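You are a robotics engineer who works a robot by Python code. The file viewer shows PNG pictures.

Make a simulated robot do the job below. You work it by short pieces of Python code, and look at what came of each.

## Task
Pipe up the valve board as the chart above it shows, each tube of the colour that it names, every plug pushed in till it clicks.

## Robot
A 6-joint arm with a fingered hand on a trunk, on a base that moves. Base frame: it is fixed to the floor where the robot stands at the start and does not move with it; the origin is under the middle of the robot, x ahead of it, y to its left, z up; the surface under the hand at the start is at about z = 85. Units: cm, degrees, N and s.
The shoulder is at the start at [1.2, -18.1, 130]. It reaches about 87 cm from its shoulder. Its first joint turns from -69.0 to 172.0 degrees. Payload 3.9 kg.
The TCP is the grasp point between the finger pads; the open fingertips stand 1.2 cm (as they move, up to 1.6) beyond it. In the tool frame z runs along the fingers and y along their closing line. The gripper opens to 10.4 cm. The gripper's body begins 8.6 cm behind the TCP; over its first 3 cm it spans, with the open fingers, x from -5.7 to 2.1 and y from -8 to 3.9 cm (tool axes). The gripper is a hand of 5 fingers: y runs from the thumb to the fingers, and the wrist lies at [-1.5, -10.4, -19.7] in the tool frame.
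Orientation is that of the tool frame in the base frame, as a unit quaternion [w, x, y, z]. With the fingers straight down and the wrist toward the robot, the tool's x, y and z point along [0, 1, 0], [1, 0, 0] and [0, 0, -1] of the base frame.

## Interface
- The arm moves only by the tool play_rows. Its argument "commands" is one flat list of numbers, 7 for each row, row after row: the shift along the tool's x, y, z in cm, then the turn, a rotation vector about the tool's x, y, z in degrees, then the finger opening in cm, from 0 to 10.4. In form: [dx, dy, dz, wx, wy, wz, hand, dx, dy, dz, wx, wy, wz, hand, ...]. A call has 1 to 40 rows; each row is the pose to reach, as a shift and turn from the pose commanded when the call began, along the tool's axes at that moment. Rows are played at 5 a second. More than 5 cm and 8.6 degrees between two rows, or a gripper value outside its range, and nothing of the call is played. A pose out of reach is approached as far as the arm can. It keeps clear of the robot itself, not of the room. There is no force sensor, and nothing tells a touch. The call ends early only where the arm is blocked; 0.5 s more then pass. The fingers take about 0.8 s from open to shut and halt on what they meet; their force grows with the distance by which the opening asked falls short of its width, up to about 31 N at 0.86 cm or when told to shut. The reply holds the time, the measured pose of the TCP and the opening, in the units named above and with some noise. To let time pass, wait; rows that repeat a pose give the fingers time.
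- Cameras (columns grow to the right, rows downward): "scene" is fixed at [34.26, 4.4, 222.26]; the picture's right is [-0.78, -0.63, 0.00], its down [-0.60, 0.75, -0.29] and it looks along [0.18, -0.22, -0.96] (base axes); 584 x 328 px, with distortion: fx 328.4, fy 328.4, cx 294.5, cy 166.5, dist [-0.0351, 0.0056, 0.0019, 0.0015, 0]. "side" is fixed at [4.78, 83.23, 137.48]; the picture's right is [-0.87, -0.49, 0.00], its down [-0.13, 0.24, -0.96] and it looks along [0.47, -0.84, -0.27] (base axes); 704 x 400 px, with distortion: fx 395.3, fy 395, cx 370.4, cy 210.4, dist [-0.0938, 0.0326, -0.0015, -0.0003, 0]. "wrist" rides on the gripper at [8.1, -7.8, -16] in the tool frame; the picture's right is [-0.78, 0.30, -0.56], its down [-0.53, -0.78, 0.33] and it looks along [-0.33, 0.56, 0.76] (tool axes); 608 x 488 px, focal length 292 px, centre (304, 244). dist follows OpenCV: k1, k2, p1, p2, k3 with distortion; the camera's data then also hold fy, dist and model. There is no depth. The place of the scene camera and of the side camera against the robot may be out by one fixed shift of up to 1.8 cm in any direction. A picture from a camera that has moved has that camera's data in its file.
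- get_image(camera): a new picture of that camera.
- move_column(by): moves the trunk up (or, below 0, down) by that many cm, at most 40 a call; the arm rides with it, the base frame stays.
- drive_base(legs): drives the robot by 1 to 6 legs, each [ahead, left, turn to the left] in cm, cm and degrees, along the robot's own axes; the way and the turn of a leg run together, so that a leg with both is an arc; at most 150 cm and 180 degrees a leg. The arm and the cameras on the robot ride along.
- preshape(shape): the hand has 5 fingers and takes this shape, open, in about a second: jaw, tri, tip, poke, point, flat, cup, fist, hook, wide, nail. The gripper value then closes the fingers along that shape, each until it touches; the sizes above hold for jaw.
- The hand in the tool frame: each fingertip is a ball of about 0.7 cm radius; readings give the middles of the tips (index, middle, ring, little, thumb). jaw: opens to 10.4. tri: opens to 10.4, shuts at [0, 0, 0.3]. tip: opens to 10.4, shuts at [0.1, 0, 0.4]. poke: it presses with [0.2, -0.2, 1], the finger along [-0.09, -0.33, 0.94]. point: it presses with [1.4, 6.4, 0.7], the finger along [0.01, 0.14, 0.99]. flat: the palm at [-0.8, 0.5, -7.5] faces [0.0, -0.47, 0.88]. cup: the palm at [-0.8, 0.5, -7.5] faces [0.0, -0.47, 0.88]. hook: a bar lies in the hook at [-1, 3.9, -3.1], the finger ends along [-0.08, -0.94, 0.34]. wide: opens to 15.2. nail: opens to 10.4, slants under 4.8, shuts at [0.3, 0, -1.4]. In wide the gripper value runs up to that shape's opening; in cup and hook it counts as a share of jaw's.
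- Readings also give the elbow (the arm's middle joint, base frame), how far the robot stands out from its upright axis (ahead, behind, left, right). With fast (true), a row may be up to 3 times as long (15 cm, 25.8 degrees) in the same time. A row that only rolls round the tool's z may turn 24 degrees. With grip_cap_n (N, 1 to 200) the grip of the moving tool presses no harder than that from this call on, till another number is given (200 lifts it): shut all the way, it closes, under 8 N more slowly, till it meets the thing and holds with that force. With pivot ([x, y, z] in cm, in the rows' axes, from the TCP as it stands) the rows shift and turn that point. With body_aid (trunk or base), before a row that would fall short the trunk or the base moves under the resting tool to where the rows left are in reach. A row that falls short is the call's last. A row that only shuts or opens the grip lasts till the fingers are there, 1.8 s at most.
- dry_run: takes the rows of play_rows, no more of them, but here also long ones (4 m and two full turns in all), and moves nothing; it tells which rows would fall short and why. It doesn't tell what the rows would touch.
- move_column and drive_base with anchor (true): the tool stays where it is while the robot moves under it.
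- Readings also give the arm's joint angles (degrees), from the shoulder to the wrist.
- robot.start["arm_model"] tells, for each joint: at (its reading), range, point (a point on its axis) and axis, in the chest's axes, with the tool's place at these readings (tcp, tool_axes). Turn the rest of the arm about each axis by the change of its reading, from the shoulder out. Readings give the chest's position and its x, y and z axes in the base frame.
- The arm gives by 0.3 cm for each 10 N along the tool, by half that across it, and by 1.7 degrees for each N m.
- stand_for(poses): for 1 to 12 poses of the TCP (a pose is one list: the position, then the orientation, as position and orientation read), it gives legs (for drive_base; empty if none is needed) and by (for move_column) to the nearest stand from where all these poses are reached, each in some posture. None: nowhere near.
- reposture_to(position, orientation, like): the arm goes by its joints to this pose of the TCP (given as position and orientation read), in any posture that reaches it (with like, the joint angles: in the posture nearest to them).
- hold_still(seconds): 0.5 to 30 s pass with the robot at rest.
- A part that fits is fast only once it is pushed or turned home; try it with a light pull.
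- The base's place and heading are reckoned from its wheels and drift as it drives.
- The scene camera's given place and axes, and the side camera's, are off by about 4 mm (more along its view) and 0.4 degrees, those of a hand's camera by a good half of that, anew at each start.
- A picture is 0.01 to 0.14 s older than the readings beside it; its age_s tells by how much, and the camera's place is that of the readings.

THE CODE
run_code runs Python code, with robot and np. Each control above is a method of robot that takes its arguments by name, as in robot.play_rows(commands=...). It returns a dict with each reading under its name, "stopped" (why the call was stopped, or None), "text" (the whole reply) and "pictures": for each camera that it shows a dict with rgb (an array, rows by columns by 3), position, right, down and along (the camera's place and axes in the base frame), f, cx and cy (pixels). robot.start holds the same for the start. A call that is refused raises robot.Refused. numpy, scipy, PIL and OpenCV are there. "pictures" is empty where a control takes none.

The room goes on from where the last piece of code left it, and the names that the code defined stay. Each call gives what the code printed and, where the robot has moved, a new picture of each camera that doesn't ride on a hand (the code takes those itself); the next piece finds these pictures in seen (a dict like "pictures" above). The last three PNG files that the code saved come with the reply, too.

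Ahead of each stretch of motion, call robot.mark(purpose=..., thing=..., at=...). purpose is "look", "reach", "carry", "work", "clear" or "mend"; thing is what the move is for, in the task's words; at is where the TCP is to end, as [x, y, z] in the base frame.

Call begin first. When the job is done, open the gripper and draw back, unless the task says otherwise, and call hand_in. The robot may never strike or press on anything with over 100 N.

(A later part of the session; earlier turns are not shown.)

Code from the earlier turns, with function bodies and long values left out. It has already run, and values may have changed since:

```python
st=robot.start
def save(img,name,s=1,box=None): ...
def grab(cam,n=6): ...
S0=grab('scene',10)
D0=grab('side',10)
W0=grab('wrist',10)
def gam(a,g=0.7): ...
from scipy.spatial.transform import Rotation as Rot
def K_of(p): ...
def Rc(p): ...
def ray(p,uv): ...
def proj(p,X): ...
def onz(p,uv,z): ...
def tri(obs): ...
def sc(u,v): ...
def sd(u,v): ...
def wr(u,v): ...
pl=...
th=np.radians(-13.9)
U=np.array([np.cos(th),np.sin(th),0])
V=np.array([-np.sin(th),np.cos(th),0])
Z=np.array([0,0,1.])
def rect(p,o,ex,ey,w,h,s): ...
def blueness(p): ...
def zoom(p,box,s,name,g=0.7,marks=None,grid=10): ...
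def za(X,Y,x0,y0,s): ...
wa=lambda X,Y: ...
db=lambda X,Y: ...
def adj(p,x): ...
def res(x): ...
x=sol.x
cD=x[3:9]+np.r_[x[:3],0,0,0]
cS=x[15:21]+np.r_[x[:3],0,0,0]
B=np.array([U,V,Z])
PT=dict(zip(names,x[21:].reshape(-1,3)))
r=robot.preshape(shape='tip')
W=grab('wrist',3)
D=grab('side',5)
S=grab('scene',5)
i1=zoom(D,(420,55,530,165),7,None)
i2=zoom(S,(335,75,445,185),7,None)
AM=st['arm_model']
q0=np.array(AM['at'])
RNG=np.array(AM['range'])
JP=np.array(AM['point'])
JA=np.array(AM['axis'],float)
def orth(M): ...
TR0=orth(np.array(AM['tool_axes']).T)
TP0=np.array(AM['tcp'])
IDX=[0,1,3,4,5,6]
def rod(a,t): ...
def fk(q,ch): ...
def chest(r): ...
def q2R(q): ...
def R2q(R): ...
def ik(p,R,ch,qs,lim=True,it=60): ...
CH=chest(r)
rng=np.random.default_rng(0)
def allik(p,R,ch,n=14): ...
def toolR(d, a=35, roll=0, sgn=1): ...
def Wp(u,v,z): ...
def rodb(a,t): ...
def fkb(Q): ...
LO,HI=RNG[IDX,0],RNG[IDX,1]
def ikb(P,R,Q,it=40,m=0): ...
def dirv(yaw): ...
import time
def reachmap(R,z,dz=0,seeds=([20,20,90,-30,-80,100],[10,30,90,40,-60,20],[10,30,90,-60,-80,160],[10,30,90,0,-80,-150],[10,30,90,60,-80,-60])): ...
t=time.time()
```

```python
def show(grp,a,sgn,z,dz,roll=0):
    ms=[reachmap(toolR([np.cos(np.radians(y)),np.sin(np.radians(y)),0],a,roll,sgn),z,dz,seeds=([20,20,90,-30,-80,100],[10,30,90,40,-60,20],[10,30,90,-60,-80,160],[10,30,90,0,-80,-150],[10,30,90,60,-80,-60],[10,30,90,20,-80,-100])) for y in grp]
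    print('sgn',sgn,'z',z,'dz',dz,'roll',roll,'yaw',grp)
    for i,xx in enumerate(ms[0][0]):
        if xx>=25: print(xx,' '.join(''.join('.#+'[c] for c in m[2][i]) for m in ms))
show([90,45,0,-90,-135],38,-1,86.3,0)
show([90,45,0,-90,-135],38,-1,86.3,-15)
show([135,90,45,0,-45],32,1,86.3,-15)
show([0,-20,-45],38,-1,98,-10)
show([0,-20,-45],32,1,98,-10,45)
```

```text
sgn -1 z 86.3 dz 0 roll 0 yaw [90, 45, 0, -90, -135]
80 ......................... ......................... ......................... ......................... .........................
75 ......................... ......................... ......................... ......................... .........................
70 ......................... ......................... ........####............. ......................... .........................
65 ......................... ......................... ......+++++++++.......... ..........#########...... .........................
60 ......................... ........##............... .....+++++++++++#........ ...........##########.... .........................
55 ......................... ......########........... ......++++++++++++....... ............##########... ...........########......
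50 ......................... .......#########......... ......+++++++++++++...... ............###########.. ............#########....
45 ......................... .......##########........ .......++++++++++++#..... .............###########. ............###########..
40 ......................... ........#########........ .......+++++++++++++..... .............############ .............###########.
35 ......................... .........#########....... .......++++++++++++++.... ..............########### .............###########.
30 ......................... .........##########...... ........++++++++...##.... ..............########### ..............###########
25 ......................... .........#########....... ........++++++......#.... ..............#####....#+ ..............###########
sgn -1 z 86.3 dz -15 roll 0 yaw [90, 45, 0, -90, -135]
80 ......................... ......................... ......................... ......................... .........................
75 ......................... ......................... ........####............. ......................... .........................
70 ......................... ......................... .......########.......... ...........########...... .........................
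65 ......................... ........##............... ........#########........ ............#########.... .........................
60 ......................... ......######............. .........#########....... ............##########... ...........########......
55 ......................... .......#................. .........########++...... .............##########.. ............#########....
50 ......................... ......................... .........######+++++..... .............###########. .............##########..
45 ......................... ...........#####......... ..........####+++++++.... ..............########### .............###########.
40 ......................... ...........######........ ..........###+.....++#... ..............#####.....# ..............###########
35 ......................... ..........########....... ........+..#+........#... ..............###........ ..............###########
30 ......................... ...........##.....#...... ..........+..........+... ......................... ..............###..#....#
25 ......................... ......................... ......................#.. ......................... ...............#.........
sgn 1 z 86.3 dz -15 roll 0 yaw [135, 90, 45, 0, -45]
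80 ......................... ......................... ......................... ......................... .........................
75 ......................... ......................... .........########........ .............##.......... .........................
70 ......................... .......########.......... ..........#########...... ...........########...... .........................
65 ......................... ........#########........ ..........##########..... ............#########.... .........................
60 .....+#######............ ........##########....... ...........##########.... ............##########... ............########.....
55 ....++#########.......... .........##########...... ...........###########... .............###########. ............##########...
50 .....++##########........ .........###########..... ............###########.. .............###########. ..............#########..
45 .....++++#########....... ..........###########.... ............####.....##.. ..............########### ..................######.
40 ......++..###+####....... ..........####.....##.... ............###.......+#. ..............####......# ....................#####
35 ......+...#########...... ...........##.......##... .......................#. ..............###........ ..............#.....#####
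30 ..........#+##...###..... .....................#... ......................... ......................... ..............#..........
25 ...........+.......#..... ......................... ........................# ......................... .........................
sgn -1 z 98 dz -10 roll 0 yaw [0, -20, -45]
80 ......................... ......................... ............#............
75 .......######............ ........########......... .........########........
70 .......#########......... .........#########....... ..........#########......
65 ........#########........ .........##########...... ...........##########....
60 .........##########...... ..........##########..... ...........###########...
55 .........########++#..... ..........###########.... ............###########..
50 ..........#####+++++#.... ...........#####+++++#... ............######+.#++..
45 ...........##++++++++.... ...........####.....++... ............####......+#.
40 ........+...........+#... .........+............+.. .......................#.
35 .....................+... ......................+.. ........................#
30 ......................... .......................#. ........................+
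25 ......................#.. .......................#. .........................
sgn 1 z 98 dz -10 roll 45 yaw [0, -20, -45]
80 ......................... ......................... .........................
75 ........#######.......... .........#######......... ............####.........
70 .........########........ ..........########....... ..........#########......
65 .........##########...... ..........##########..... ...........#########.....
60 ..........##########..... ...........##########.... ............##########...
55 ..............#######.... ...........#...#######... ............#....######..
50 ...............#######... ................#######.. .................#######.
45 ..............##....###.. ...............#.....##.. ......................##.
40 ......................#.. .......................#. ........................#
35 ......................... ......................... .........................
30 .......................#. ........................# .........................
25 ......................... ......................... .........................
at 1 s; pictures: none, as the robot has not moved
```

```python
S0a=adj(S0,cS); D0a=adj(D0,cD)
for z in (95,100,105):
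    print(z,[np.round(onz(S0a,sc(*u),z)[:2],1).tolist() for u in [(1145,785),(1100,795),(1070,825),(1000,920),(985,965),(1230,838)]], [np.round(onz(D0a,((u[0]+.5)/2.5-.5,(u[1]+.5)/2.5-.5),z)[:2],1).tolist() for u in [(1273,650),(1310,575),(1350,567),(1330,685),(1600,757)]])
print('edge',[np.round(B@onz(S0a,sc(*u),85.4),1) for u in [(398,660),(598,982),(680,980),(1295,488),(1075,228)]])
uvs={'SHI':db(174,381),'SHO':db(539,306),'CLI':db(200,822)}
for k,u in uvs.items():
    o,v=ray(D0a,u); PT[k]=o+v*(67.1-o@U)/(v@U); print(k,B@PT[k])
PT['B3R']=onz(S0a,pl['B3R'][0],86.2); print(B@PT['B3R'])
PORTS=['P','1B','2B','3B','4B','1A','2A','3A','4A','SUP','CLO','CLI','SHO','SHI','LIO','LII','HOO','HOI']
PLUGS=list(pl)
SEEDS=np.array([[20,20,90,-30,-80,100],[10,30,90,40,-60,20],[10,30,90,-60,-80,160],[10,30,90,0,-80,-150],[10,30,90,60,-80,-60],[10,30,90,20,-80,-100]],float)
def standch(u,v,h,dz):
    Rz=rod(Z,th+np.radians(h)); return (Wp(u,v,130+dz)+Rz@np.array([-2.7,-0.3,0]),Rz@orth(np.array([[1,0,-0.009],[0,1,0.004],[0.009,-0.004,1]]).T))
def feas(poses,ch,m=4):
    P=np.array([ch[1].T@(p-ch[0]) for p,R in poses]); R=np.array([ch[1].T@R for p,R in poses]); n=len(P); k=len(SEEDS)
    Q,e=ikb(np.repeat(P,k,0),np.repeat(R,k,0),np.tile(SEEDS,(n,1)),it=30,m=m)
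    ok=((e<0.1)&(Q[:,4]<-10)&(Q[:,2]>15)&(Q[:,1]<100)).reshape(n,k); Q=Q.reshape(n,k,6)
    return ok.any(1),np.array([Q[i,ok[i].argmax()] for i in range(n)])
poses=[];lab=[]
for k in PORTS:
    for s,a,ro in ((-1,38,0),(1,32,20)):
        for back in (1.5,9): poses.append((PT[k]-back*U,toolR(U,a,ro,s))); lab.append((k,s))
for k in PLUGS:
    for s,a in ((-1,38),(1,32)):
        for up in (0,7): poses.append((PT[k]+up*Z,toolR(V if k[-1]=='L' else -V,a,0,s))); lab.append((k,s))
t=time.time(); out=[]
for h in (14,25,35,45):
  for v in (-5,5,12,20):
    for dz in (3,-6):
        ok,Q=feas(poses,standch(0,v,h,dz)); ok=ok.reshape(-1,2,2).all(2)
        nm=PORTS+PLUGS
        print(h,v,dz,'ports -x miss',[nm[i] for i in range(18) if not ok[i,0]],'+x miss',[nm[i] for i in range(18) if not ok[i,1]],'plugs miss',[nm[i] for i in range(18,34) if not ok[i].any()])
print(time.time()-t)
```

```text
]
14 -5 -6 ports -x miss ['SUP', 'CLO', 'CLI', 'SHO', 'SHI'] +x miss ['P', '1B', '2B', '3B', '1A', '2A', '3A', 'SUP', 'CLO', 'CLI', 'SHO', 'SHI', 'HOO', 'HOI'] plugs miss ['Y1L', 'Y2L', 'B1L', 'B2L', 'Y3L', 'RL', 'RR', 'Y4L', 'B3L', 'B3R']
14 5 3 ports -x miss ['CLI', 'SHO', 'SHI'] +x miss ['1B', '1A', 'SUP', 'CLO', 'CLI', 'SHO', 'SHI', 'HOO'] plugs miss ['Y1L', 'Y2L', 'B1L', 'Y3L', 'RL', 'Y4L', 'B3L', 'B3R']
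14 5 -6 ports -x miss ['CLI', 'SHO', 'SHI'] +x miss ['1B', '1A', '3A', '4A', 'SUP', 'CLO', 'CLI', 'SHO', 'SHI', 'HOO'] plugs miss ['Y1L', 'Y2L', 'B1L', 'B2R', 'Y3L', 'RL', 'Y4L', 'Y4R', 'B3L', 'B3R']
14 12 3 ports -x miss ['CLI', 'SHI', 'LII'] +x miss ['SUP', 'CLO', 'CLI', 'SHO', 'SHI', 'HOO', 'HOI'] plugs miss ['Y1L', 'B1L', 'Y3L', 'RL', 'Y4L', 'Y4R', 'B3R']
14 12 -6 ports -x miss ['CLI', 'SHO', 'SHI', 'LII', 'HOI'] +x miss ['2A', '3A', '4A', 'SUP', 'CLO', 'CLI', 'SHO', 'SHI', 'LII', 'HOO', 'HOI'] plugs miss ['Y1L', 'B1L', 'Y3L', 'RL', 'Y4L', 'Y4R', 'B3L', 'B3R']
14 20 3 ports -x miss ['SHI', 'LII', 'HOI'] +x miss ['SUP', 'CLI', 'SHI', 'HOI'] plugs miss ['Y1L', 'B1L', 'B2R', 'Y3L', 'RL', 'Y4L', 'Y4R', 'B3R']
14 20 -6 ports -x miss ['CLI', 'SHI', 'LII', 'HOI'] +x miss ['1A', '2A', '3A', '4A', 'SUP', 'CLI', 'SHO', 'SHI', 'LII', 'HOI'] plugs miss ['Y1L', 'B1L', 'Y3L', 'Y3R', 'RL', 'Y4L', 'Y4R', 'B3L', 'B3R']
25 -5 3 ports -x miss ['CLI', 'SHO', 'SHI', 'LII', 'HOO', 'HOI'] +x miss ['1B', '1A', 'SUP', 'CLO', 'CLI', 'SHO', 'SHI', 'HOO', 'HOI'] plugs miss ['Y1L', 'Y2L', 'B1L', 'B2R', 'Y3L', 'RL', 'Y4L', 'B3L', 'B3R']
25 -5 -6 ports -x miss ['CLO', 'CLI', 'SHO', 'SHI', 'LIO', 'LII', 'HOO', 'HOI'] +x miss ['1B', '4B', '1A', '3A', '4A', 'SUP', 'CLO', 'CLI', 'SHO', 'SHI', 'LIO', 'LII', 'HOO', 'HOI'] plugs miss ['Y1L', 'Y2L', 'B1L', 'B2R', 'Y3L', 'RL', 'Y4L', 'B3L', 'B3R']
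25 5 3 ports -x miss ['CLI', 'SHI', 'LIO', 'LII', 'HOO', 'HOI'] +x miss ['SUP', 'CLO', 'CLI', 'SHO', 'SHI', 'LII', 'HOO', 'HOI'] plugs miss ['Y1L', 'B1L', 'B2R', 'Y3L', 'RL', 'Y4L', 'Y4R', 'B3R']
25 5 -6 ports -x miss ['4B', '4A', 'CLI', 'SHO', 'SHI', 'LIO', 'LII', 'HOO', 'HOI'] +x miss ['2B', '3B', '4B', '1A', '2A', '3A', '4A', 'SUP', 'CLO', 'CLI', 'SHO', 'SHI', 'LII', 'HOO', 'HOI'] plugs miss ['Y1L', 'Y2R', 'B1L', 'B2R', 'Y3L', 'RL', 'Y4L', 'Y4R', 'B3L', 'B3R']
25 12 3 ports -x miss ['4B', '3A', '4A', 'SUP', 'LIO', 'LII', 'HOO', 'HOI'] +x miss ['SUP', 'CLI', 'SHO', 'SHI', 'LIO', 'LII', 'HOO', 'HOI'] plugs miss ['Y1L', 'B1L', 'Y3L', 'RL', 'Y4L', 'Y4R', 'B3R']
25 12 -6 ports -x miss ['P', '2B', '3B', '4B', '2A', '3A', '4A', 'SUP', 'LIO', 'LII', 'HOO', 'HOI'] +x miss ['1B', '2B', '3B', '4B', '1A', '2A', '3A', '4A', 'SUP', 'CLI', 'SHO', 'SHI', 'LIO', 'LII', 'HOO', 'HOI'] plugs miss ['Y1L', 'Y2R', 'B1L', 'B2R', 'Y3L', 'Y3R', 'RL', 'Y4L', 'Y4R', 'B3R']
25 20 3 ports -x miss ['2B', '3B', '4B', '1A', '2A', '3A', '4A', 'SUP', 'LIO', 'LII', 'HOO', 'HOI'] +x miss ['4A', 'SUP', 'CLI', 'SHO', 'SHI', 'LIO', 'LII', 'HOO', 'HOI'] plugs miss ['Y1L', 'B1L', 'B2R', 'Y3L', 'Y3R', 'RL', 'Y4R', 'B3R']
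25 20 -6 ports -x miss ['P', '1B', '2B', '3B', '4B', '1A', '2A', '3A', '4A', 'SUP', 'SHI', 'LIO', 'LII', 'HOO', 'HOI'] +x miss ['1B', '2B', '4B', '1A', '2A', '3A', '4A', 'SUP', 'CLO', 'CLI', 'SHO', 'SHI', 'LIO', 'LII', 'HOO', 'HOI'] plugs miss ['Y2R', 'B1L', 'B2L', 'B2R', 'Y3L', 'Y3R', 'RL', 'RR', 'Y4L', 'Y4R', 'B3R']
35 -5 3 ports -x miss ['4A', 'CLI', 'SHI', 'LIO', 'LII', 'HOO', 'HOI'] +x miss ['3A', '4A', 'SUP', 'CLI', 'SHO', 'SHI', 'LII', 'HOO', 'HOI'] plugs miss ['Y1L', 'B1L', 'B2R', 'Y3L', 'RL', 'Y4L', 'B3L', 'B3R']
35 -5 -6 ports -x miss ['4B', '4A', 'CLI', 'SHI', 'LIO', 'LII', 'HOO', 'HOI'] +x miss ['1B', '2B', '3B', '4B', '1A', '2A', '3A', '4A', 'SUP', 'CLO', 'CLI', 'SHO', 'SHI', 'LIO', 'LII', 'HOO', 'HOI'] plugs miss ['Y1L', 'Y2R', 'B1L', 'B2R', 'Y3L', 'RL', 'Y4L', 'Y4R', 'B3L', 'B3R']
35 5 3 ports -x miss ['3B', '4B', '2A', '3A', '4A', 'SUP', 'LIO', 'LII', 'HOO', 'HOI'] +x miss ['1A', '2A', '3A', 'SUP', 'CLI', 'SHO', 'SHI', 'LIO', 'LII', 'HOO', 'HOI'] plugs miss ['Y1L', 'Y2R', 'B1L', 'B2R', 'RL', 'Y4L', 'Y4R', 'B3R']
35 5 -6 ports -x miss ['P', '2B', '3B', '4B', '1A', '2A', '3A', '4A', 'SUP', 'LIO', 'LII', 'HOO', 'HOI'] +x miss ['P', '1B', '2B', '3B', '4B', '1A', '2A', '3A', '4A', 'SUP', 'CLO', 'CLI', 'SHO', 'SHI', 'LIO', 'LII', 'HOO', 'HOI'] plugs miss ['Y1L', 'Y2R', 'B1L', 'B2R', 'Y3L', 'Y3R', 'Y4L', 'Y4R', 'B3R']
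35 12 3 ports -x miss ['P', '1B', '2B', '3B', '4B', '1A', '2A', '3A', '4A', 'SUP', 'LIO', 'LII', 'HOO', 'HOI'] +x miss ['4B', '1A', '2A', '3A', '4A', 'SUP', 'SHO', 'SHI', 'LIO', 'LII', 'HOO', 'HOI'] plugs miss ['Y1L', 'Y2R', 'B2R', 'Y3L', 'Y3R', 'Y4L', 'Y4R', 'B3R']
35 12 -6 ports -x miss ['P', '1B', '2B', '3B', '4B', '1A', '2A', '3A', '4A', 'SUP', 'LIO', 'LII', 'HOO', 'HOI'] +x miss ['1B', '2B', '3B', '4B', '1A', '2A', '3A', '4A', 'SUP', 'CLO', 'SHO', 'SHI', 'LIO', 'LII', 'HOO', 'HOI'] plugs miss ['Y2R', 'B1L', 'B1R', 'B2L', 'B2R', 'Y3L', 'Y3R', 'RL', 'RR', 'Y4L', 'Y4R', 'B3L', 'B3R']
35 20 3 ports -x miss ['P', '1B', '2B', '3B', '4B', '1A', '2A', '3A', '4A', 'SUP', 'SHO', 'LIO', 'LII', 'HOO', 'HOI'] +x miss ['P', '2B', '3B', '4B', '2A', '3A', '4A', 'SUP', 'SHO', 'SHI', 'LIO', 'LII', 'HOO', 'HOI'] plugs miss ['Y2R', 'B1R', 'B2L', 'B2R', 'Y3R', 'RL', 'RR', 'Y4R', 'B3L', 'B3R']
35 20 -6 ports -x miss ['P', '1B', '2B', '3B', '4B', '1A', '2A', '3A', '4A', 'SUP', 'CLO', 'SHO', 'LIO', 'LII', 'HOO', 'HOI'] +x miss ['P', '1B', '2B', '3B', '4B', '1A', '2A', '3A', '4A', 'SUP', 'CLO', 'CLI', 'SHO', 'SHI', 'LIO', 'LII', 'HOO', 'HOI'] plugs miss ['Y1R', 'Y2R', 'B1R', 'B2L', 'B2R', 'Y3R', 'RL', 'RR', 'Y4R', 'B3L', 'B3R']
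45 -5 3 ports -x miss ['3B', '4B', '2A', '3A', '4A', 'SUP', 'LIO', 'LII', 'HOO', 'HOI'] +x miss ['3B', '1A', '2A', '3A', '4A', 'SUP', 'CLI', 'SHO', 'LIO', 'LII', 'HOO', 'HOI'] plugs miss ['Y1L', 'Y2R', 'B1L', 'B2R', 'Y3L', 'RL', 'Y4R', 'B3R']
45 -5 -6 ports -x miss ['P', '2B', '3B', '4B', '2A', '3A', '4A', 'SUP', 'LIO', 'LII', 'HOO', 'HOI'] +x miss ['P', '1B', '2B', '3B', '4B', '1A', '2A', '3A', '4A', 'SUP', 'CLO', 'CLI', 'SHO', 'SHI', 'LIO', 'LII', 'HOO', 'HOI'] plugs miss ['Y1L', 'Y2R', 'B2R', 'Y3R', 'RL', 'RR', 'Y4L', 'Y4R', 'B3R']
45 5 3 ports -x miss ['P', '1B', '2B', '3B', '4B', '1A', '2A', '3A', '4A', 'SUP', 'LIO', 'LII', 'HOO', 'HOI'] +x miss ['1B', '3B', '4B', '1A', '2A', '3A', '4A', 'SUP', 'SHO', 'SHI', 'LIO', 'LII', 'HOO', 'HOI'] plugs miss ['Y1L', 'Y2R', 'B2R', 'Y3R', 'Y4R', 'B3R']
45 5 -6 ports -x miss ['P', '1B', '2B', '3B', '4B', '1A', '2A', '3A', '4A', 'SUP', 'LIO', 'LII', 'HOO', 'HOI'] +x miss ['P', '1B', '2B', '3B', '4B', '1A', '2A', '3A', '4A', 'SUP', 'CLO', 'CLI', 'SHO', 'SHI', 'LIO', 'LII', 'HOO', 'HOI'] plugs miss ['Y2R', 'B1R', 'B2R', 'Y3L', 'Y3R', 'RR', 'Y4R', 'B3L', 'B3R']
45 12 3 ports -x miss ['P', '1B', '2B', '3B', '4B', '1A', '2A', '3A', '4A', 'SUP', 'SHO', 'LIO', 'LII', 'HOO', 'HOI'] +x miss ['P', '2B', '3B', '4B', '2A', '3A', '4A', 'SUP', 'CLO', 'SHO', 'SHI', 'LIO', 'LII', 'HOO', 'HOI'] plugs miss ['Y2R', 'B1R', 'B2R', 'Y3R', 'RR', 'Y4R', 'B3L', 'B3R']
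45 12 -6 ports -x miss ['P', '1B', '2B', '3B', '4B', '1A', '2A', '3A', '4A', 'SUP', 'CLO', 'SHO', 'LIO', 'LII', 'HOO', 'HOI'] +x miss ['P', '1B', '2B', '3B', '4B', '1A', '2A', '3A', '4A', 'SUP', 'CLO', 'CLI', 'SHO', 'SHI', 'LIO', 'LII', 'HOO', 'HOI'] plugs miss ['Y1R', 'Y2R', 'B1R', 'B2R', 'Y3R', 'RL', 'RR', 'Y4R', 'B3L', 'B3R']
45 20 3 ports -x miss ['P', '1B', '2B', '3B', '4B', '1A', '2A', '3A', '4A', 'SUP', 'CLO', 'SHO', 'LIO', 'LII', 'HOO', 'HOI'] +x miss ['P', '1B', '2B', '3B', '4B', '1A', '2A', '3A', '4A', 'SUP', 'CLO', 'SHO', 'SHI', 'LIO', 'LII', 'HOO', 'HOI'] plugs miss ['Y1R', 'Y2R', 'B1R', 'B2L', 'B2R', 'Y3R', 'RR', 'Y4R', 'B3L', 'B3R']
45 20 -6 ports -x miss ['P', '1B', '2B', '3B', '4B', '1A', '2A', '3A', '4A', 'SUP', 'CLO', 'SHO', 'LIO', 'LII', 'HOO', 'HOI'] +x miss ['P', '1B', '2B', '3B', '4B', '1A', '2A', '3A', '4A', 'SUP', 'CLO', 'CLI', 'SHO', 'SHI', 'LIO', 'LII', 'HOO', 'HOI'] plugs miss ['Y1R', 'Y2L', 'Y2R', 'B1R', 'B2L', 'B2R', 'Y3R', 'RL', 'RR', 'Y4R', 'B3L', 'B3R']
4.204416751861572
at 1 s; pictures: none, as the robot has not moved
```

```python
print('platform',[np.round(onz(S0a,sc(*u),102)[:2],1).tolist() for u in [(1145,785),(1100,795),(1070,825),(1000,920),(985,965)]], [np.round(onz(D0a,((u[0]+.5)/2.5-.5,(u[1]+.5)/2.5-.5),102)[:2],1).tolist() for u in [(1273,650),(1310,575),(1350,567),(1330,685)]])
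print('edge',[np.round(B@onz(S0a,sc(*u),85.4),1).tolist() for u in [(598,982),(680,980),(1295,488),(1075,228)]])
for k in ('SHI','SHO','CLI'): print(k,B@PT[k])
AT={1:32,-1:40}
def margin(Q):
    return np.minimum(np.minimum(Q-LO,HI-Q)[...,[0,1,3,4,5]].min(-1),np.minimum((Q[...,2]-20)*0.6,HI[2]-Q[...,2]))
def best_margin(poses,ch):
    P=np.array([ch[1].T@(p-ch[0]) for p,R in poses]); R=np.array([ch[1].T@R for p,R in poses]); n=len(P); k=len(SEEDS)
    Q,e=ikb(np.repeat(P,k,0),np.repeat(R,k,0),np.tile(SEEDS,(n,1)),it=30)
    m=np.where((e<0.1)&(Q[:,4]<0)&(Q[:,1]<100),margin(Q),-9).reshape(n,k); Q=Q.reshape(n,k,6)
    return m.max(1),Q[np.arange(n),m.argmax(1)]
ROLLS=(-15,0,15,30,45,60)
def opposes(op):
    k,s=op
    if k in PORTS: return [[(PT[k]-b*U,toolR(U,AT[s],ro,s)) for b in (1.3,8)] for ro in ROLLS]
    return [[(PT[k]+up*Z,toolR(V if k[-1]=='L' else -V,AT[s],0,s)) for up in (0,6)]]
def evalstand(ops,stn):
    ps=[opposes(o) for o in ops]; flat=[p for o in ps for alt in o for p in alt]
    m,Q=best_margin(flat,standch(*stn)); m=m.reshape(-1,2).min(1); out=[];i=0
    for o in ps:
        mm=m[i:i+len(o)]; i+=len(o); out.append(mm)
    return out
ops=[('Y1R',-1),('SHI',-1),('Y2L',1),('CLO',1),('RR',-1),('P',-1),('Y1L',1),('2B',1)]
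resl=[]
for h in (0,14,25,35):
  for v in (15,20,25,30,35,40,45,50):
    for dz in (4,-3):
        o=evalstand(ops,(0,v,h,dz)); mm=[a[:5].max() for a in o]; resl.append((sum(min(a,6) for a in mm),h,v,dz,np.round(mm).astype(int).tolist()))
resl.sort(reverse=True)
for a in resl[:12]: print(a[1:])
```

```text
platform [[10.2, -16.0], [13.7, -11.8], [14.5, -6.8], [14.6, 6.5], [13.1, 11.3]] [[16.9, -4.1], [17.3, -28.0], [13.6, -33.2], [11.2, 1.3]]
edge [[35.2, 55.0, 85.4], [29.1, 46.4, 85.4], [29.2, -61.6, 85.4], [81.4, -64.1, 85.4]]
SHI [ 67.1   27.58 113.18]
SHO [ 67.1   12.64 113.12]
CLI [67.1  27.78 98.35]
(14, 40, 4, [14, 37, 37, 30, 21, 14, 17, 31])
(14, 35, 4, [19, 33, 38, 25, 32, 24, 12, 34])
(14, 30, 4, [22, 31, 34, 22, 39, 30, 3, 35])
(14, 25, -3, [32, 27, 27, 13, 24, 39, 2, 27])
(0, 40, -3, [14, 39, 32, 20, 41, 4, 3, 25])
(25, 40, 4, [21, 18, 42, 23, -9, 17, 27, 30])
(25, 35, 4, [25, 22, 43, 23, -9, 14, 23, 28])
(25, 30, 4, [28, 24, 42, 23, -9, 27, 18, 28])
(25, 25, 4, [30, 24, 40, 22, -9, 39, 9, 24])
(25, 20, 4, [31, 26, 32, 18, 28, 39, -9, 24])
(25, 15, 4, [30, 28, 25, 18, 28, 40, -9, 24])
(25, 15, -3, [33, 25, 25, 11, 16, 31, -9, 18])
at 1 s; pictures: none, as the robot has not moved
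```

```python
for stn in [(0,35,14,0),(0,35,14,4),(0,38,14,0)]:
    print(stn)
    for o,m in zip(ops,evalstand(ops,stn)): print('  ',o,np.round(m).astype(int).tolist())
ops2=[('Y2R',-1),('3B',-1),('Y3R',-1),('LII',-1),('4B',1),('B2R',-1),('LIO',-1),('B2L',1),('4A',1),('Y4R',-1),('HOI',-1),('1B',1),('B3R',-1),('HOO',-1),('1A',1),('B3L',1)]
resl=[]
for h in (0,14):
 for u in (0,-6):
  for v in (-10,-5,0,5,10,15):
    for dz in (4,0):
        o=evalstand(ops2,(u,v,h,dz)); mm=[a[:5].max() for a in o]; resl.append((sum(min(a,8) for a in mm),u,v,h,dz,np.round(mm).astype(int).tolist()))
resl.sort(reverse=True)
for a in resl[:8]: print(a[1:])
```

```text
(0, 35, 14, 0)
   ('Y1R', -1) [25]
   ('SHI', -1) [2, 16, 25, 26, 30, 36]
   ('Y2L', 1) [43]
   ('CLO', 1) [20, 23, 16, 13, 19, 29]
   ('RR', -1) [-9]
   ('P', -1) [28, 19, -9, -9, -9, -9]
   ('Y1L', 1) [11]
   ('2B', 1) [31, 25, 24, 30, 34, 30]
(0, 35, 14, 4)
   ('Y1R', -1) [19]
   ('SHI', -1) [7, 21, 27, 29, 33, 37]
   ('Y2L', 1) [38]
   ('CLO', 1) [20, 24, 22, 20, 25, 34]
   ('RR', -1) [32]
   ('P', -1) [24, 11, -9, -9, -9, -9]
   ('Y1L', 1) [12]
   ('2B', 1) [27, 31, 30, 34, 32, 27]
(0, 38, 14, 0)
   ('Y1R', -1) [23]
   ('SHI', -1) [3, 20, 26, 28, 32, 27]
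   ('Y2L', 1) [42]
   ('CLO', 1) [24, 22, 16, 15, 23, 31]
   ('RR', -1) [-9]
   ('P', -1) [24, 10, -9, -9, -9, -9]
   ('Y1L', 1) [14]
   ('2B', 1) [30, 27, 27, 33, 32, 26]
(0, 10, 14, 4, [24, 39, 40, 17, 25, 14, 36, 29, 23, 32, 26, 21, -9, 38, 14, 10])
(0, 10, 14, 0, [30, 39, 33, 21, 23, 22, 39, 30, 19, 21, 23, 15, -9, 34, 10, 4])
(-6, 5, 14, 0, [20, 32, 33, 7, 23, 17, 29, 23, 18, 33, 17, 16, -9, 28, 16, 5])
(-6, -5, 14, 4, [17, 27, 18, 22, 22, 22, 29, 9, 21, 30, 26, 5, 27, 34, 5, -9])
(0, 5, 14, 4, [27, 39, 32, 27, 22, 22, 39, 20, 18, 30, 27, 13, -9, 39, 12, -9])
(0, 5, 14, 0, [32, 38, 32, 29, 19, 28, 39, 20, 15, 23, 28, 12, -9, 40, 10, -9])
(-6, 0, 14, 4, [16, 29, 25, 15, 26, 16, 28, 15, 20, 38, 25, 11, -9, 32, 10, -9])
(-6, 0, 14, 0, [22, 32, 25, 20, 21, 23, 31, 15, 16, 33, 23, 10, -9, 32, 10, -9])
at 1 s; pictures: none, as the robot has not moved
```

```python
from scipy.ndimage import gaussian_filter1d
from scipy.spatial.transform import Slerp
ps=[robot.get_image(camera='wrist')['pictures']['wrist'] for i in range(4)]
print([ (p['position'].tolist(),p['along'].tolist()) for p in ps])
STATE={'r':r,'p':np.array(r['position'],float),'R':q2R(r['orientation']),'g':10.4}
ZT=85.4
OFF={'t':np.zeros(3),'a':0.0}   # board frame correction after drives
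def sync(r):
    STATE.update(r=r,p=np.array(r['position'],float),R=q2R(r['orientation']))
def meas(): r=STATE['r']; return np.array(r['position'],float),q2R(r['orientation'])
def ang(A,Bm): return np.degrees(np.linalg.norm(Rot.from_matrix(A.T@Bm).as_rotvec()))
def mkpath(wps,sig=0.9,start=None):
    # wps: (p,R,g,vmax cm/row[,wmax deg/row])
    p0,R0,g0=start or (STATE['p'],STATE['R'],STATE['g'])
    T=[0];P=[p0];Rs=[R0];G=[g0]
    for w in wps:
        wm=w[4] if len(w)>4 else 7.5
        T.append(T[-1]+max(np.linalg.norm(w[0]-P[-1])/w[3],ang(Rs[-1],w[1])/wm,0.3)); P.append(np.array(w[0],float)); Rs.append(w[1]); G.append(w[2])
    pad=2.2*sig; n=int(np.ceil(T[-1]+2*pad-0.6)); t=np.linspace(-pad,T[-1]+pad,n*10+1); tc=np.clip(t,0,T[-1])
    PP=np.array([np.interp(tc,T,np.array(P)[:,i]) for i in range(3)]).T; GG=np.interp(tc,T,G)
    Qs=Slerp(T,Rot.from_matrix(np.array(Rs)))(tc).as_quat()
    for i in range(1,len(Qs)):
        if Qs[i]@Qs[i-1]<0: Qs[i]*=-1
    f=lambda a: gaussian_filter1d(a,sig/(t[1]-t[0]),axis=0,mode='nearest',truncate=2.2)[10::10]
    PP,GG,Qs=f(PP),f(GG),f(Qs); RR=Rot.from_quat(Qs).as_matrix(); PP[-1]=P[-1]; RR[-1]=Rs[-1]; GG[-1]=G[-1]
    return [(PP[i],RR[i],float(np.clip(GG[i],0,10.4))) for i in range(n)]
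def rows_of(path,p0=None,R0=None):
    p0=STATE['p'] if p0 is None else p0; R0=STATE['R'] if R0 is None else R0
    return [float(round(v,4)) for p,R,g in path for v in np.r_[R0.T@(p-p0),np.degrees(Rot.from_matrix(R0.T@R).as_rotvec()),g]]
def spheres(g):
    g=max(g,1.5)
    return np.array([(0.06,g/2+.7,.35,.72),(0.2,g*.3+2.6,-3.2,.9),(.5,3,-8,1.3),(.08,-g/2-.7,.2,.72),(0,-g/2-1.6,-2,.95),(0,-4.2,-6,1.3),(0,-5,-10,1.8),(-1.1,3.2,-3.2,.85),(-1,1,-3.1,.85),(-2.8,3.2,-3.5,.85),(-2.6,.7,-3.6,.85),(-4.3,3,-4.3,.85),(-4,.6,-4.4,.85),(-4.6,2.6,-8.3,1.3),(-1.5,-3,-12,3.6),(8.5,-8.4,-17,2.8)])
SN=['itip','ipip','imcp','ttip','tip','tmcp','tbase','mpip','mdip','rpip','rdip','lpip','ldip','lmcp','palm','cam']
BOX={'table':((29,88),(-64.5,55.5),(80,ZT)),'board':((72.3,75),(-50,40.3),(85,123)),'chart':((72.3,75),(-24,15),(122,155)),'valve':((68,73),(-16.3,6.6),(89.8,107)),'sup':((67.7,73),(-8,-1.5),(109.5,121)),
 'cl':((67.9,73),(10,30.3),(94.5,100.5)),'sh':((67.9,73),(10,30.3),(109.3,115.5)),'li':((67.9,73),(-39.6,-19.5),(94.5,100.5)),'ho':((67.9,73),(-39.6,-19.5),(109.3,115.5)),'rodl':((69,72),(30,38.5),(96,114)),'rodr':((69,72),(-48,-39),(96,114))}
DONE=[]
def clear(p,R,g,q,ch,skip=None):
    s=spheres(g); C=p+s[:,:3]@R.T; rad=list(s[:,3]); nm=list(SN)
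    pp,RR,pts,axs=fk(q,ch); d=p-pp; P6=pts[4]+d; e=[(P6+4*axs[5],4.4,'w7'),(P6-1*axs[5],4.5,'w7b'),(P6-7*axs[4],4.6,'w6')]
    a=P6-6.1*axs[4]
    for f in (.2,.4,.6,.8,1): e.append((a+(pts[2]-a)*f,4.6 if f<1 else 6,'fore'))
    C=np.vstack([C,[k[0] for k in e]])@B.T; rad=np.array(rad+[k[1] for k in e]); nm+=[k[2] for k in e]
    best=(99,'','')
    bx=dict(BOX)
    for k in PORTS:
        if k==skip: continue
        c=B@PT[k]; bx[k]=((c[0]-(3.8 if k in DONE else 0),c[0]+1),(c[1]-.8,c[1]+.8),(c[2]-.8,c[2]+.8))
    for k,b in bx.items():
        b=np.array(b); dd=np.linalg.norm(np.maximum(0,np.maximum(b[:,0]-C,C-b[:,1])),axis=1)-rad
        if k=='table': dd[[0,3]]=99; dd[4]+=1
        i=dd.argmin()
        if dd[i]<best[0]: best=(round(float(dd[i]),1),nm[i],k)
    return best
def check(path,skip=None,q=None,ch=None,verbose=True):
    ch=ch or chest(STATE['r']); q=np.array(STATE['r']['joint angles'],float) if q is None else q; worst=(99,); mm=99; emax=0; dq=0
    for i,(p,R,g) in enumerate(path):
        qn,e=ik(p,R,ch,q); dq=max(dq,np.abs(qn-q).max()); q=qn; emax=max(emax,e); mm=min(mm,margin(q[IDX])); c=clear(p,R,g,q,ch,skip)
        if c[0]<worst[0]: worst=c+(i,)
    if verbose: print('rows',len(path),'ikerr %.2f margin %.0f maxdq %.0f'%(emax,mm,dq),'clear',worst,'q',np.round(q[IDX]).astype(int).tolist())
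    return emax,mm,worst,q
def dry(path):
    t=robot.dry_run(commands=rows_of(path[:40]))['text']; print('dry:',t[:400])
def report():
    r=STATE['r']; p,R=meas()
    print('t',r['clock'],'uvz',B@p,'err',B@(p-STATE['p']),'rot %.1f'%ang(R,STATE['R']),'grip',r['grip_width'],'tips',r['fingertips'][0],r['fingertips'][4],'q',r['joint angles'],'stopped',r['stopped'])
def play(path,**kw):
    for i in range(0,len(path),40):
        seg=path[i:i+40]; r=robot.play_rows(commands=rows_of(seg),**kw); STATE['r']=r
        if r['stopped']:
            print('STOPPED',r['text'][:600]); sync(r); STATE['g']=seg[-1][2]; report(); return False
        STATE.update(p=seg[-1][0].copy(),R=seg[-1][1].copy(),g=seg[-1][2])
    report(); return True
def mark(pur,thing,at): robot.mark(purpose=pur,thing=thing,at=[float(round(a,1)) for a in at])
mark('reach','plug of the yellow tube nearest the board',PT['Y1R'])
r=robot.drive_base(legs=[[8.4,34.0,0]]); print(r['text']); sync(r)
W1=grab('wrist',3); save(gam(W1['rgb']),'a.png',2)
```

```text
[([35.13, -34.7, 139.52], [0.5561, -0.3304, -0.7627]), ([35.13, -34.7, 139.52], [0.5561, -0.3304, -0.7627]), ([35.13, -34.7, 139.52], [0.5561, -0.3304, -0.7627]), ([35.13, -34.7, 139.52], [0.5561, -0.3304, -0.7627])]
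clock: 3.7
position: [51.29, -8.29, 123.46]
orientation: [0.0, 0.709, 0.706, 0.0]
grip_width: 10.36
shape: tip
fingertips: [[0.08, 5.83, 0.21], [-0.85, -0.39, -4.71], [-2.5, -0.68, -5.48], [-3.56, -0.82, -6.13], [-0.02, -5.99, 0.23]]
joint angles: [29.8, 78.9, 0.0, 120.2, 76.5, -88.8, 29.5]
elbow: [15.73, -16.29, 125.65]
trunk travel left (down, up): [-40.3, 5.5]
robot x, y, heading: [8.79, 34.24, -0.3]
stands out: [49.6, 29.4, 28.4, 58.3]
chest position: [5.98, 33.96, 130.04]
chest axes: [[0.9999, -0.0043, -0.0094], [0.0043, 1.0, 0.003], [0.0094, -0.003, 1.0]]
at 4 s; pictures: scene, side, a.png
```

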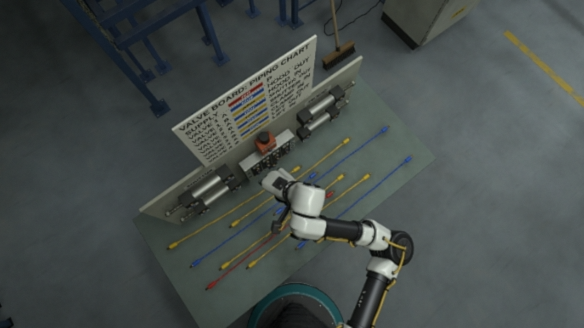

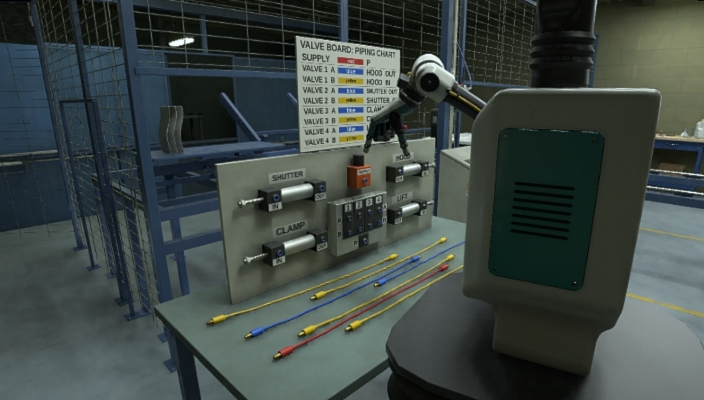

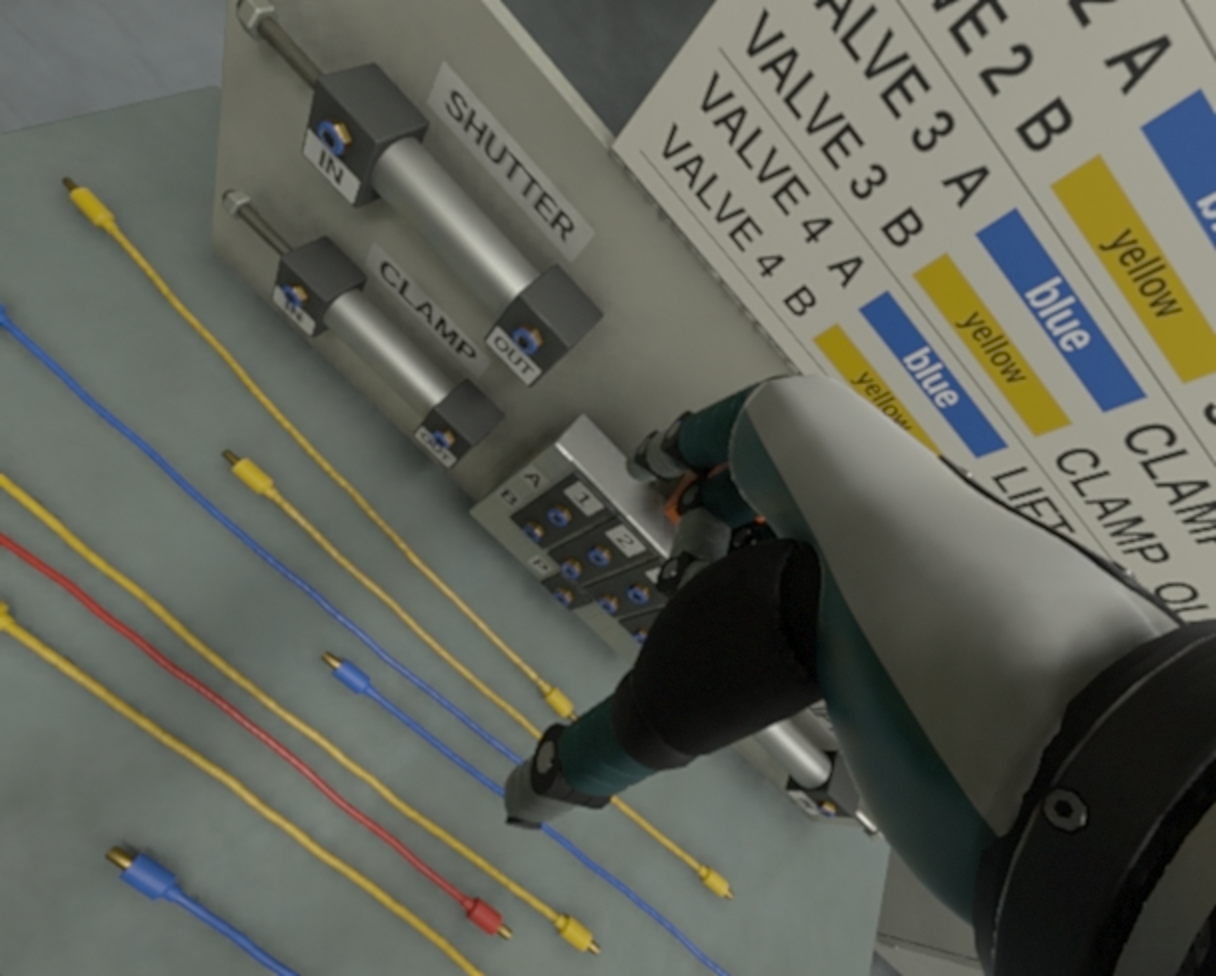

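```python
VIEWS=[('W0',W0,0),('W1',W1,1)]
Rg=toolR(dirv(-91.5),40,0,-1); hov=PT['Y1R']+6*Z-1.5*U
path=mkpath([(hov+5*Z-2*U,Rg,2.7,4.2),(hov,Rg,2.7,3)])
check(path); check(mkpath([(PT['Y1R'],Rg,2.7,2)],start=path[-1]),q=check(path,verbose=False)[3]); dry(path)
```

```text
rows 13 ikerr 0.97 margin 24 maxdq 16 clear (2.0, 'imcp', '3B', 12) q [16, 34, 76, -9, -61, 3]
rows 7 ikerr 0.00 margin 24 maxdq 5 clear (0.9, 'imcp', 'P', 5) q [21, 29, 60, -16, -49, 6]
dry: would fall short: row 3, 4, 5 (row 3: the arm can't take that pose from this posture; short by 1.1 cm and 1.0 degrees; another posture of the arm reaches the last pose; with body_aid the robot looks for a place from which the rows are in reach)
fingertips at the last pose, as now bent (base frame): [[61.7, -28.2, 92.4], [56.4, -24.1, 96.8], [55.9, -24.7, 98.4], [55.7, -25.2, 99.6], [50.3, -25.0, 9
at 4 s; pictures: scene, side
```

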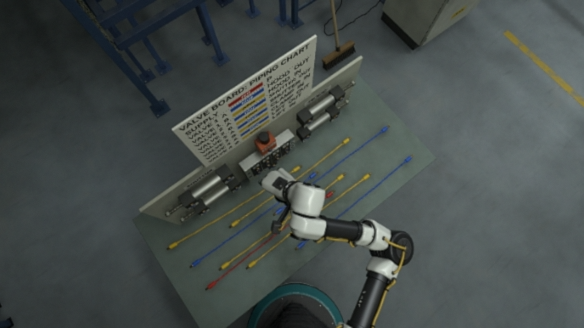

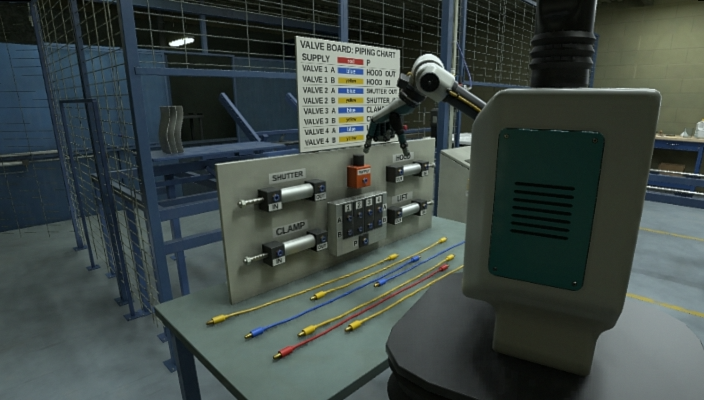

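```python
def slerp(A,Bm,f): return A@Rot.from_rotvec(f*Rot.from_matrix(A.T@Bm).as_rotvec()).as_matrix()
def okpath(path,skip=None,cl=0.4):
    e,mm,w,q=check(path,skip)
    t=robot.dry_run(commands=rows_of(path[:40]))['text']
    bad='short' in t.split('\n')[0] and 'would fall short' in t
    if bad: print('dry:',t[:300])
    return (not bad) and w[0]>cl
path=mkpath([(Wp(56,-1,110),slerp(STATE['R'],Rg,0.45),6,4.2),(hov+4*Z-1.5*U,Rg,2.7,4.2),(hov,Rg,2.7,3)],sig=1.1)
if okpath(path):
    play(path); W2=grab('wrist',4); VIEWS.append(('W2',W2,1)); save(gam(W2['rgb']),'a.png',2)
```

```text
rows 14 ikerr 6.02 margin 0 maxdq 15 clear (2.0, 'imcp', '3B', 12) q [-66, 129, 84, 21, -38, 101]
t 7.4 uvz [ 61.07 -12.33  92.71] err [ 0.29 -0.04  0.33] rot 0.2 grip 2.85 tips [0.0, 2.0, 0.38] [0.06, -2.08, 0.29] q [16.6, 34.1, 0.0, 77.6, -9.2, -62.6, 3.0] stopped None
at 7 s; pictures: scene, side, a.png
```

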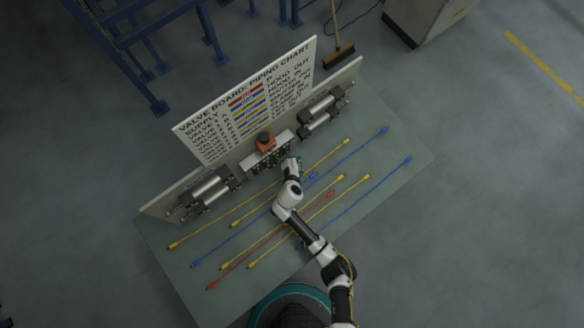

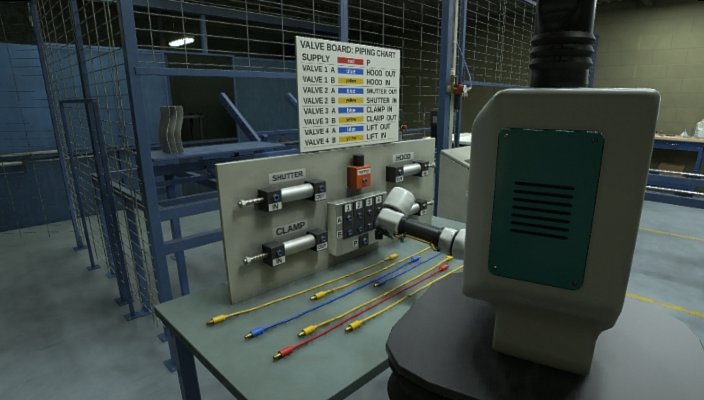

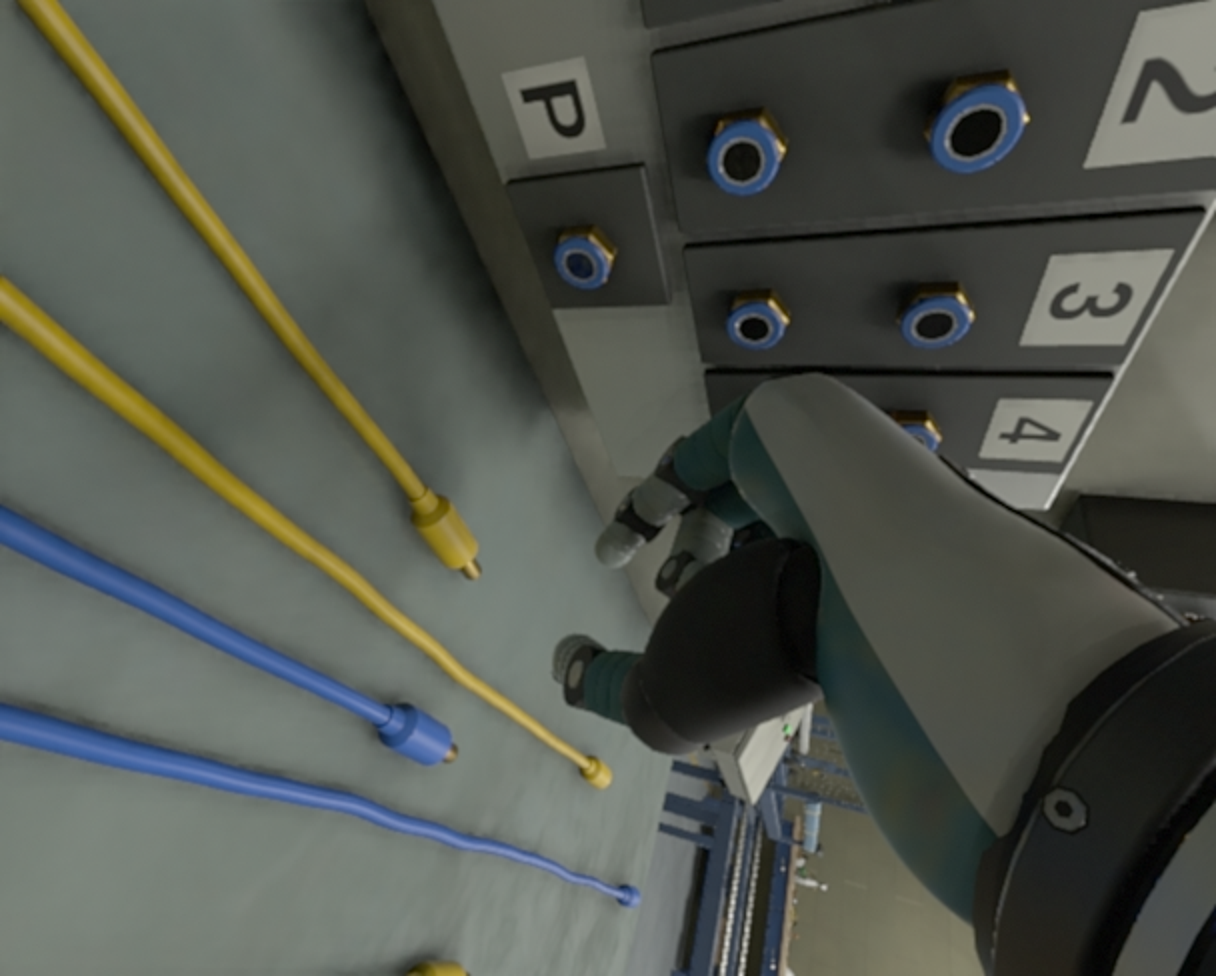

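```python
def patch(p,P,half=1.6,s=40): return rect(p,P+half*V+half*Z,-V,-Z,2*half,2*half,s)
rowsI=[]
for p,ks in ((W2,['P','2B','2A','3B','3A']),(W1,['SHI','SHO','CLI','CLO','1A']),(W0,['SUP','1A','3A','HOO','P'])):
    rowsI.append(np.hstack([patch(p,PT[k],1.6,70) for k in ks]))
save(gam(np.vstack(rowsI)),'a.png')
zoom(W2,(190,225,350,365),7,'b.png');
```

```text
at 7 s; pictures: a.png, b.png
```

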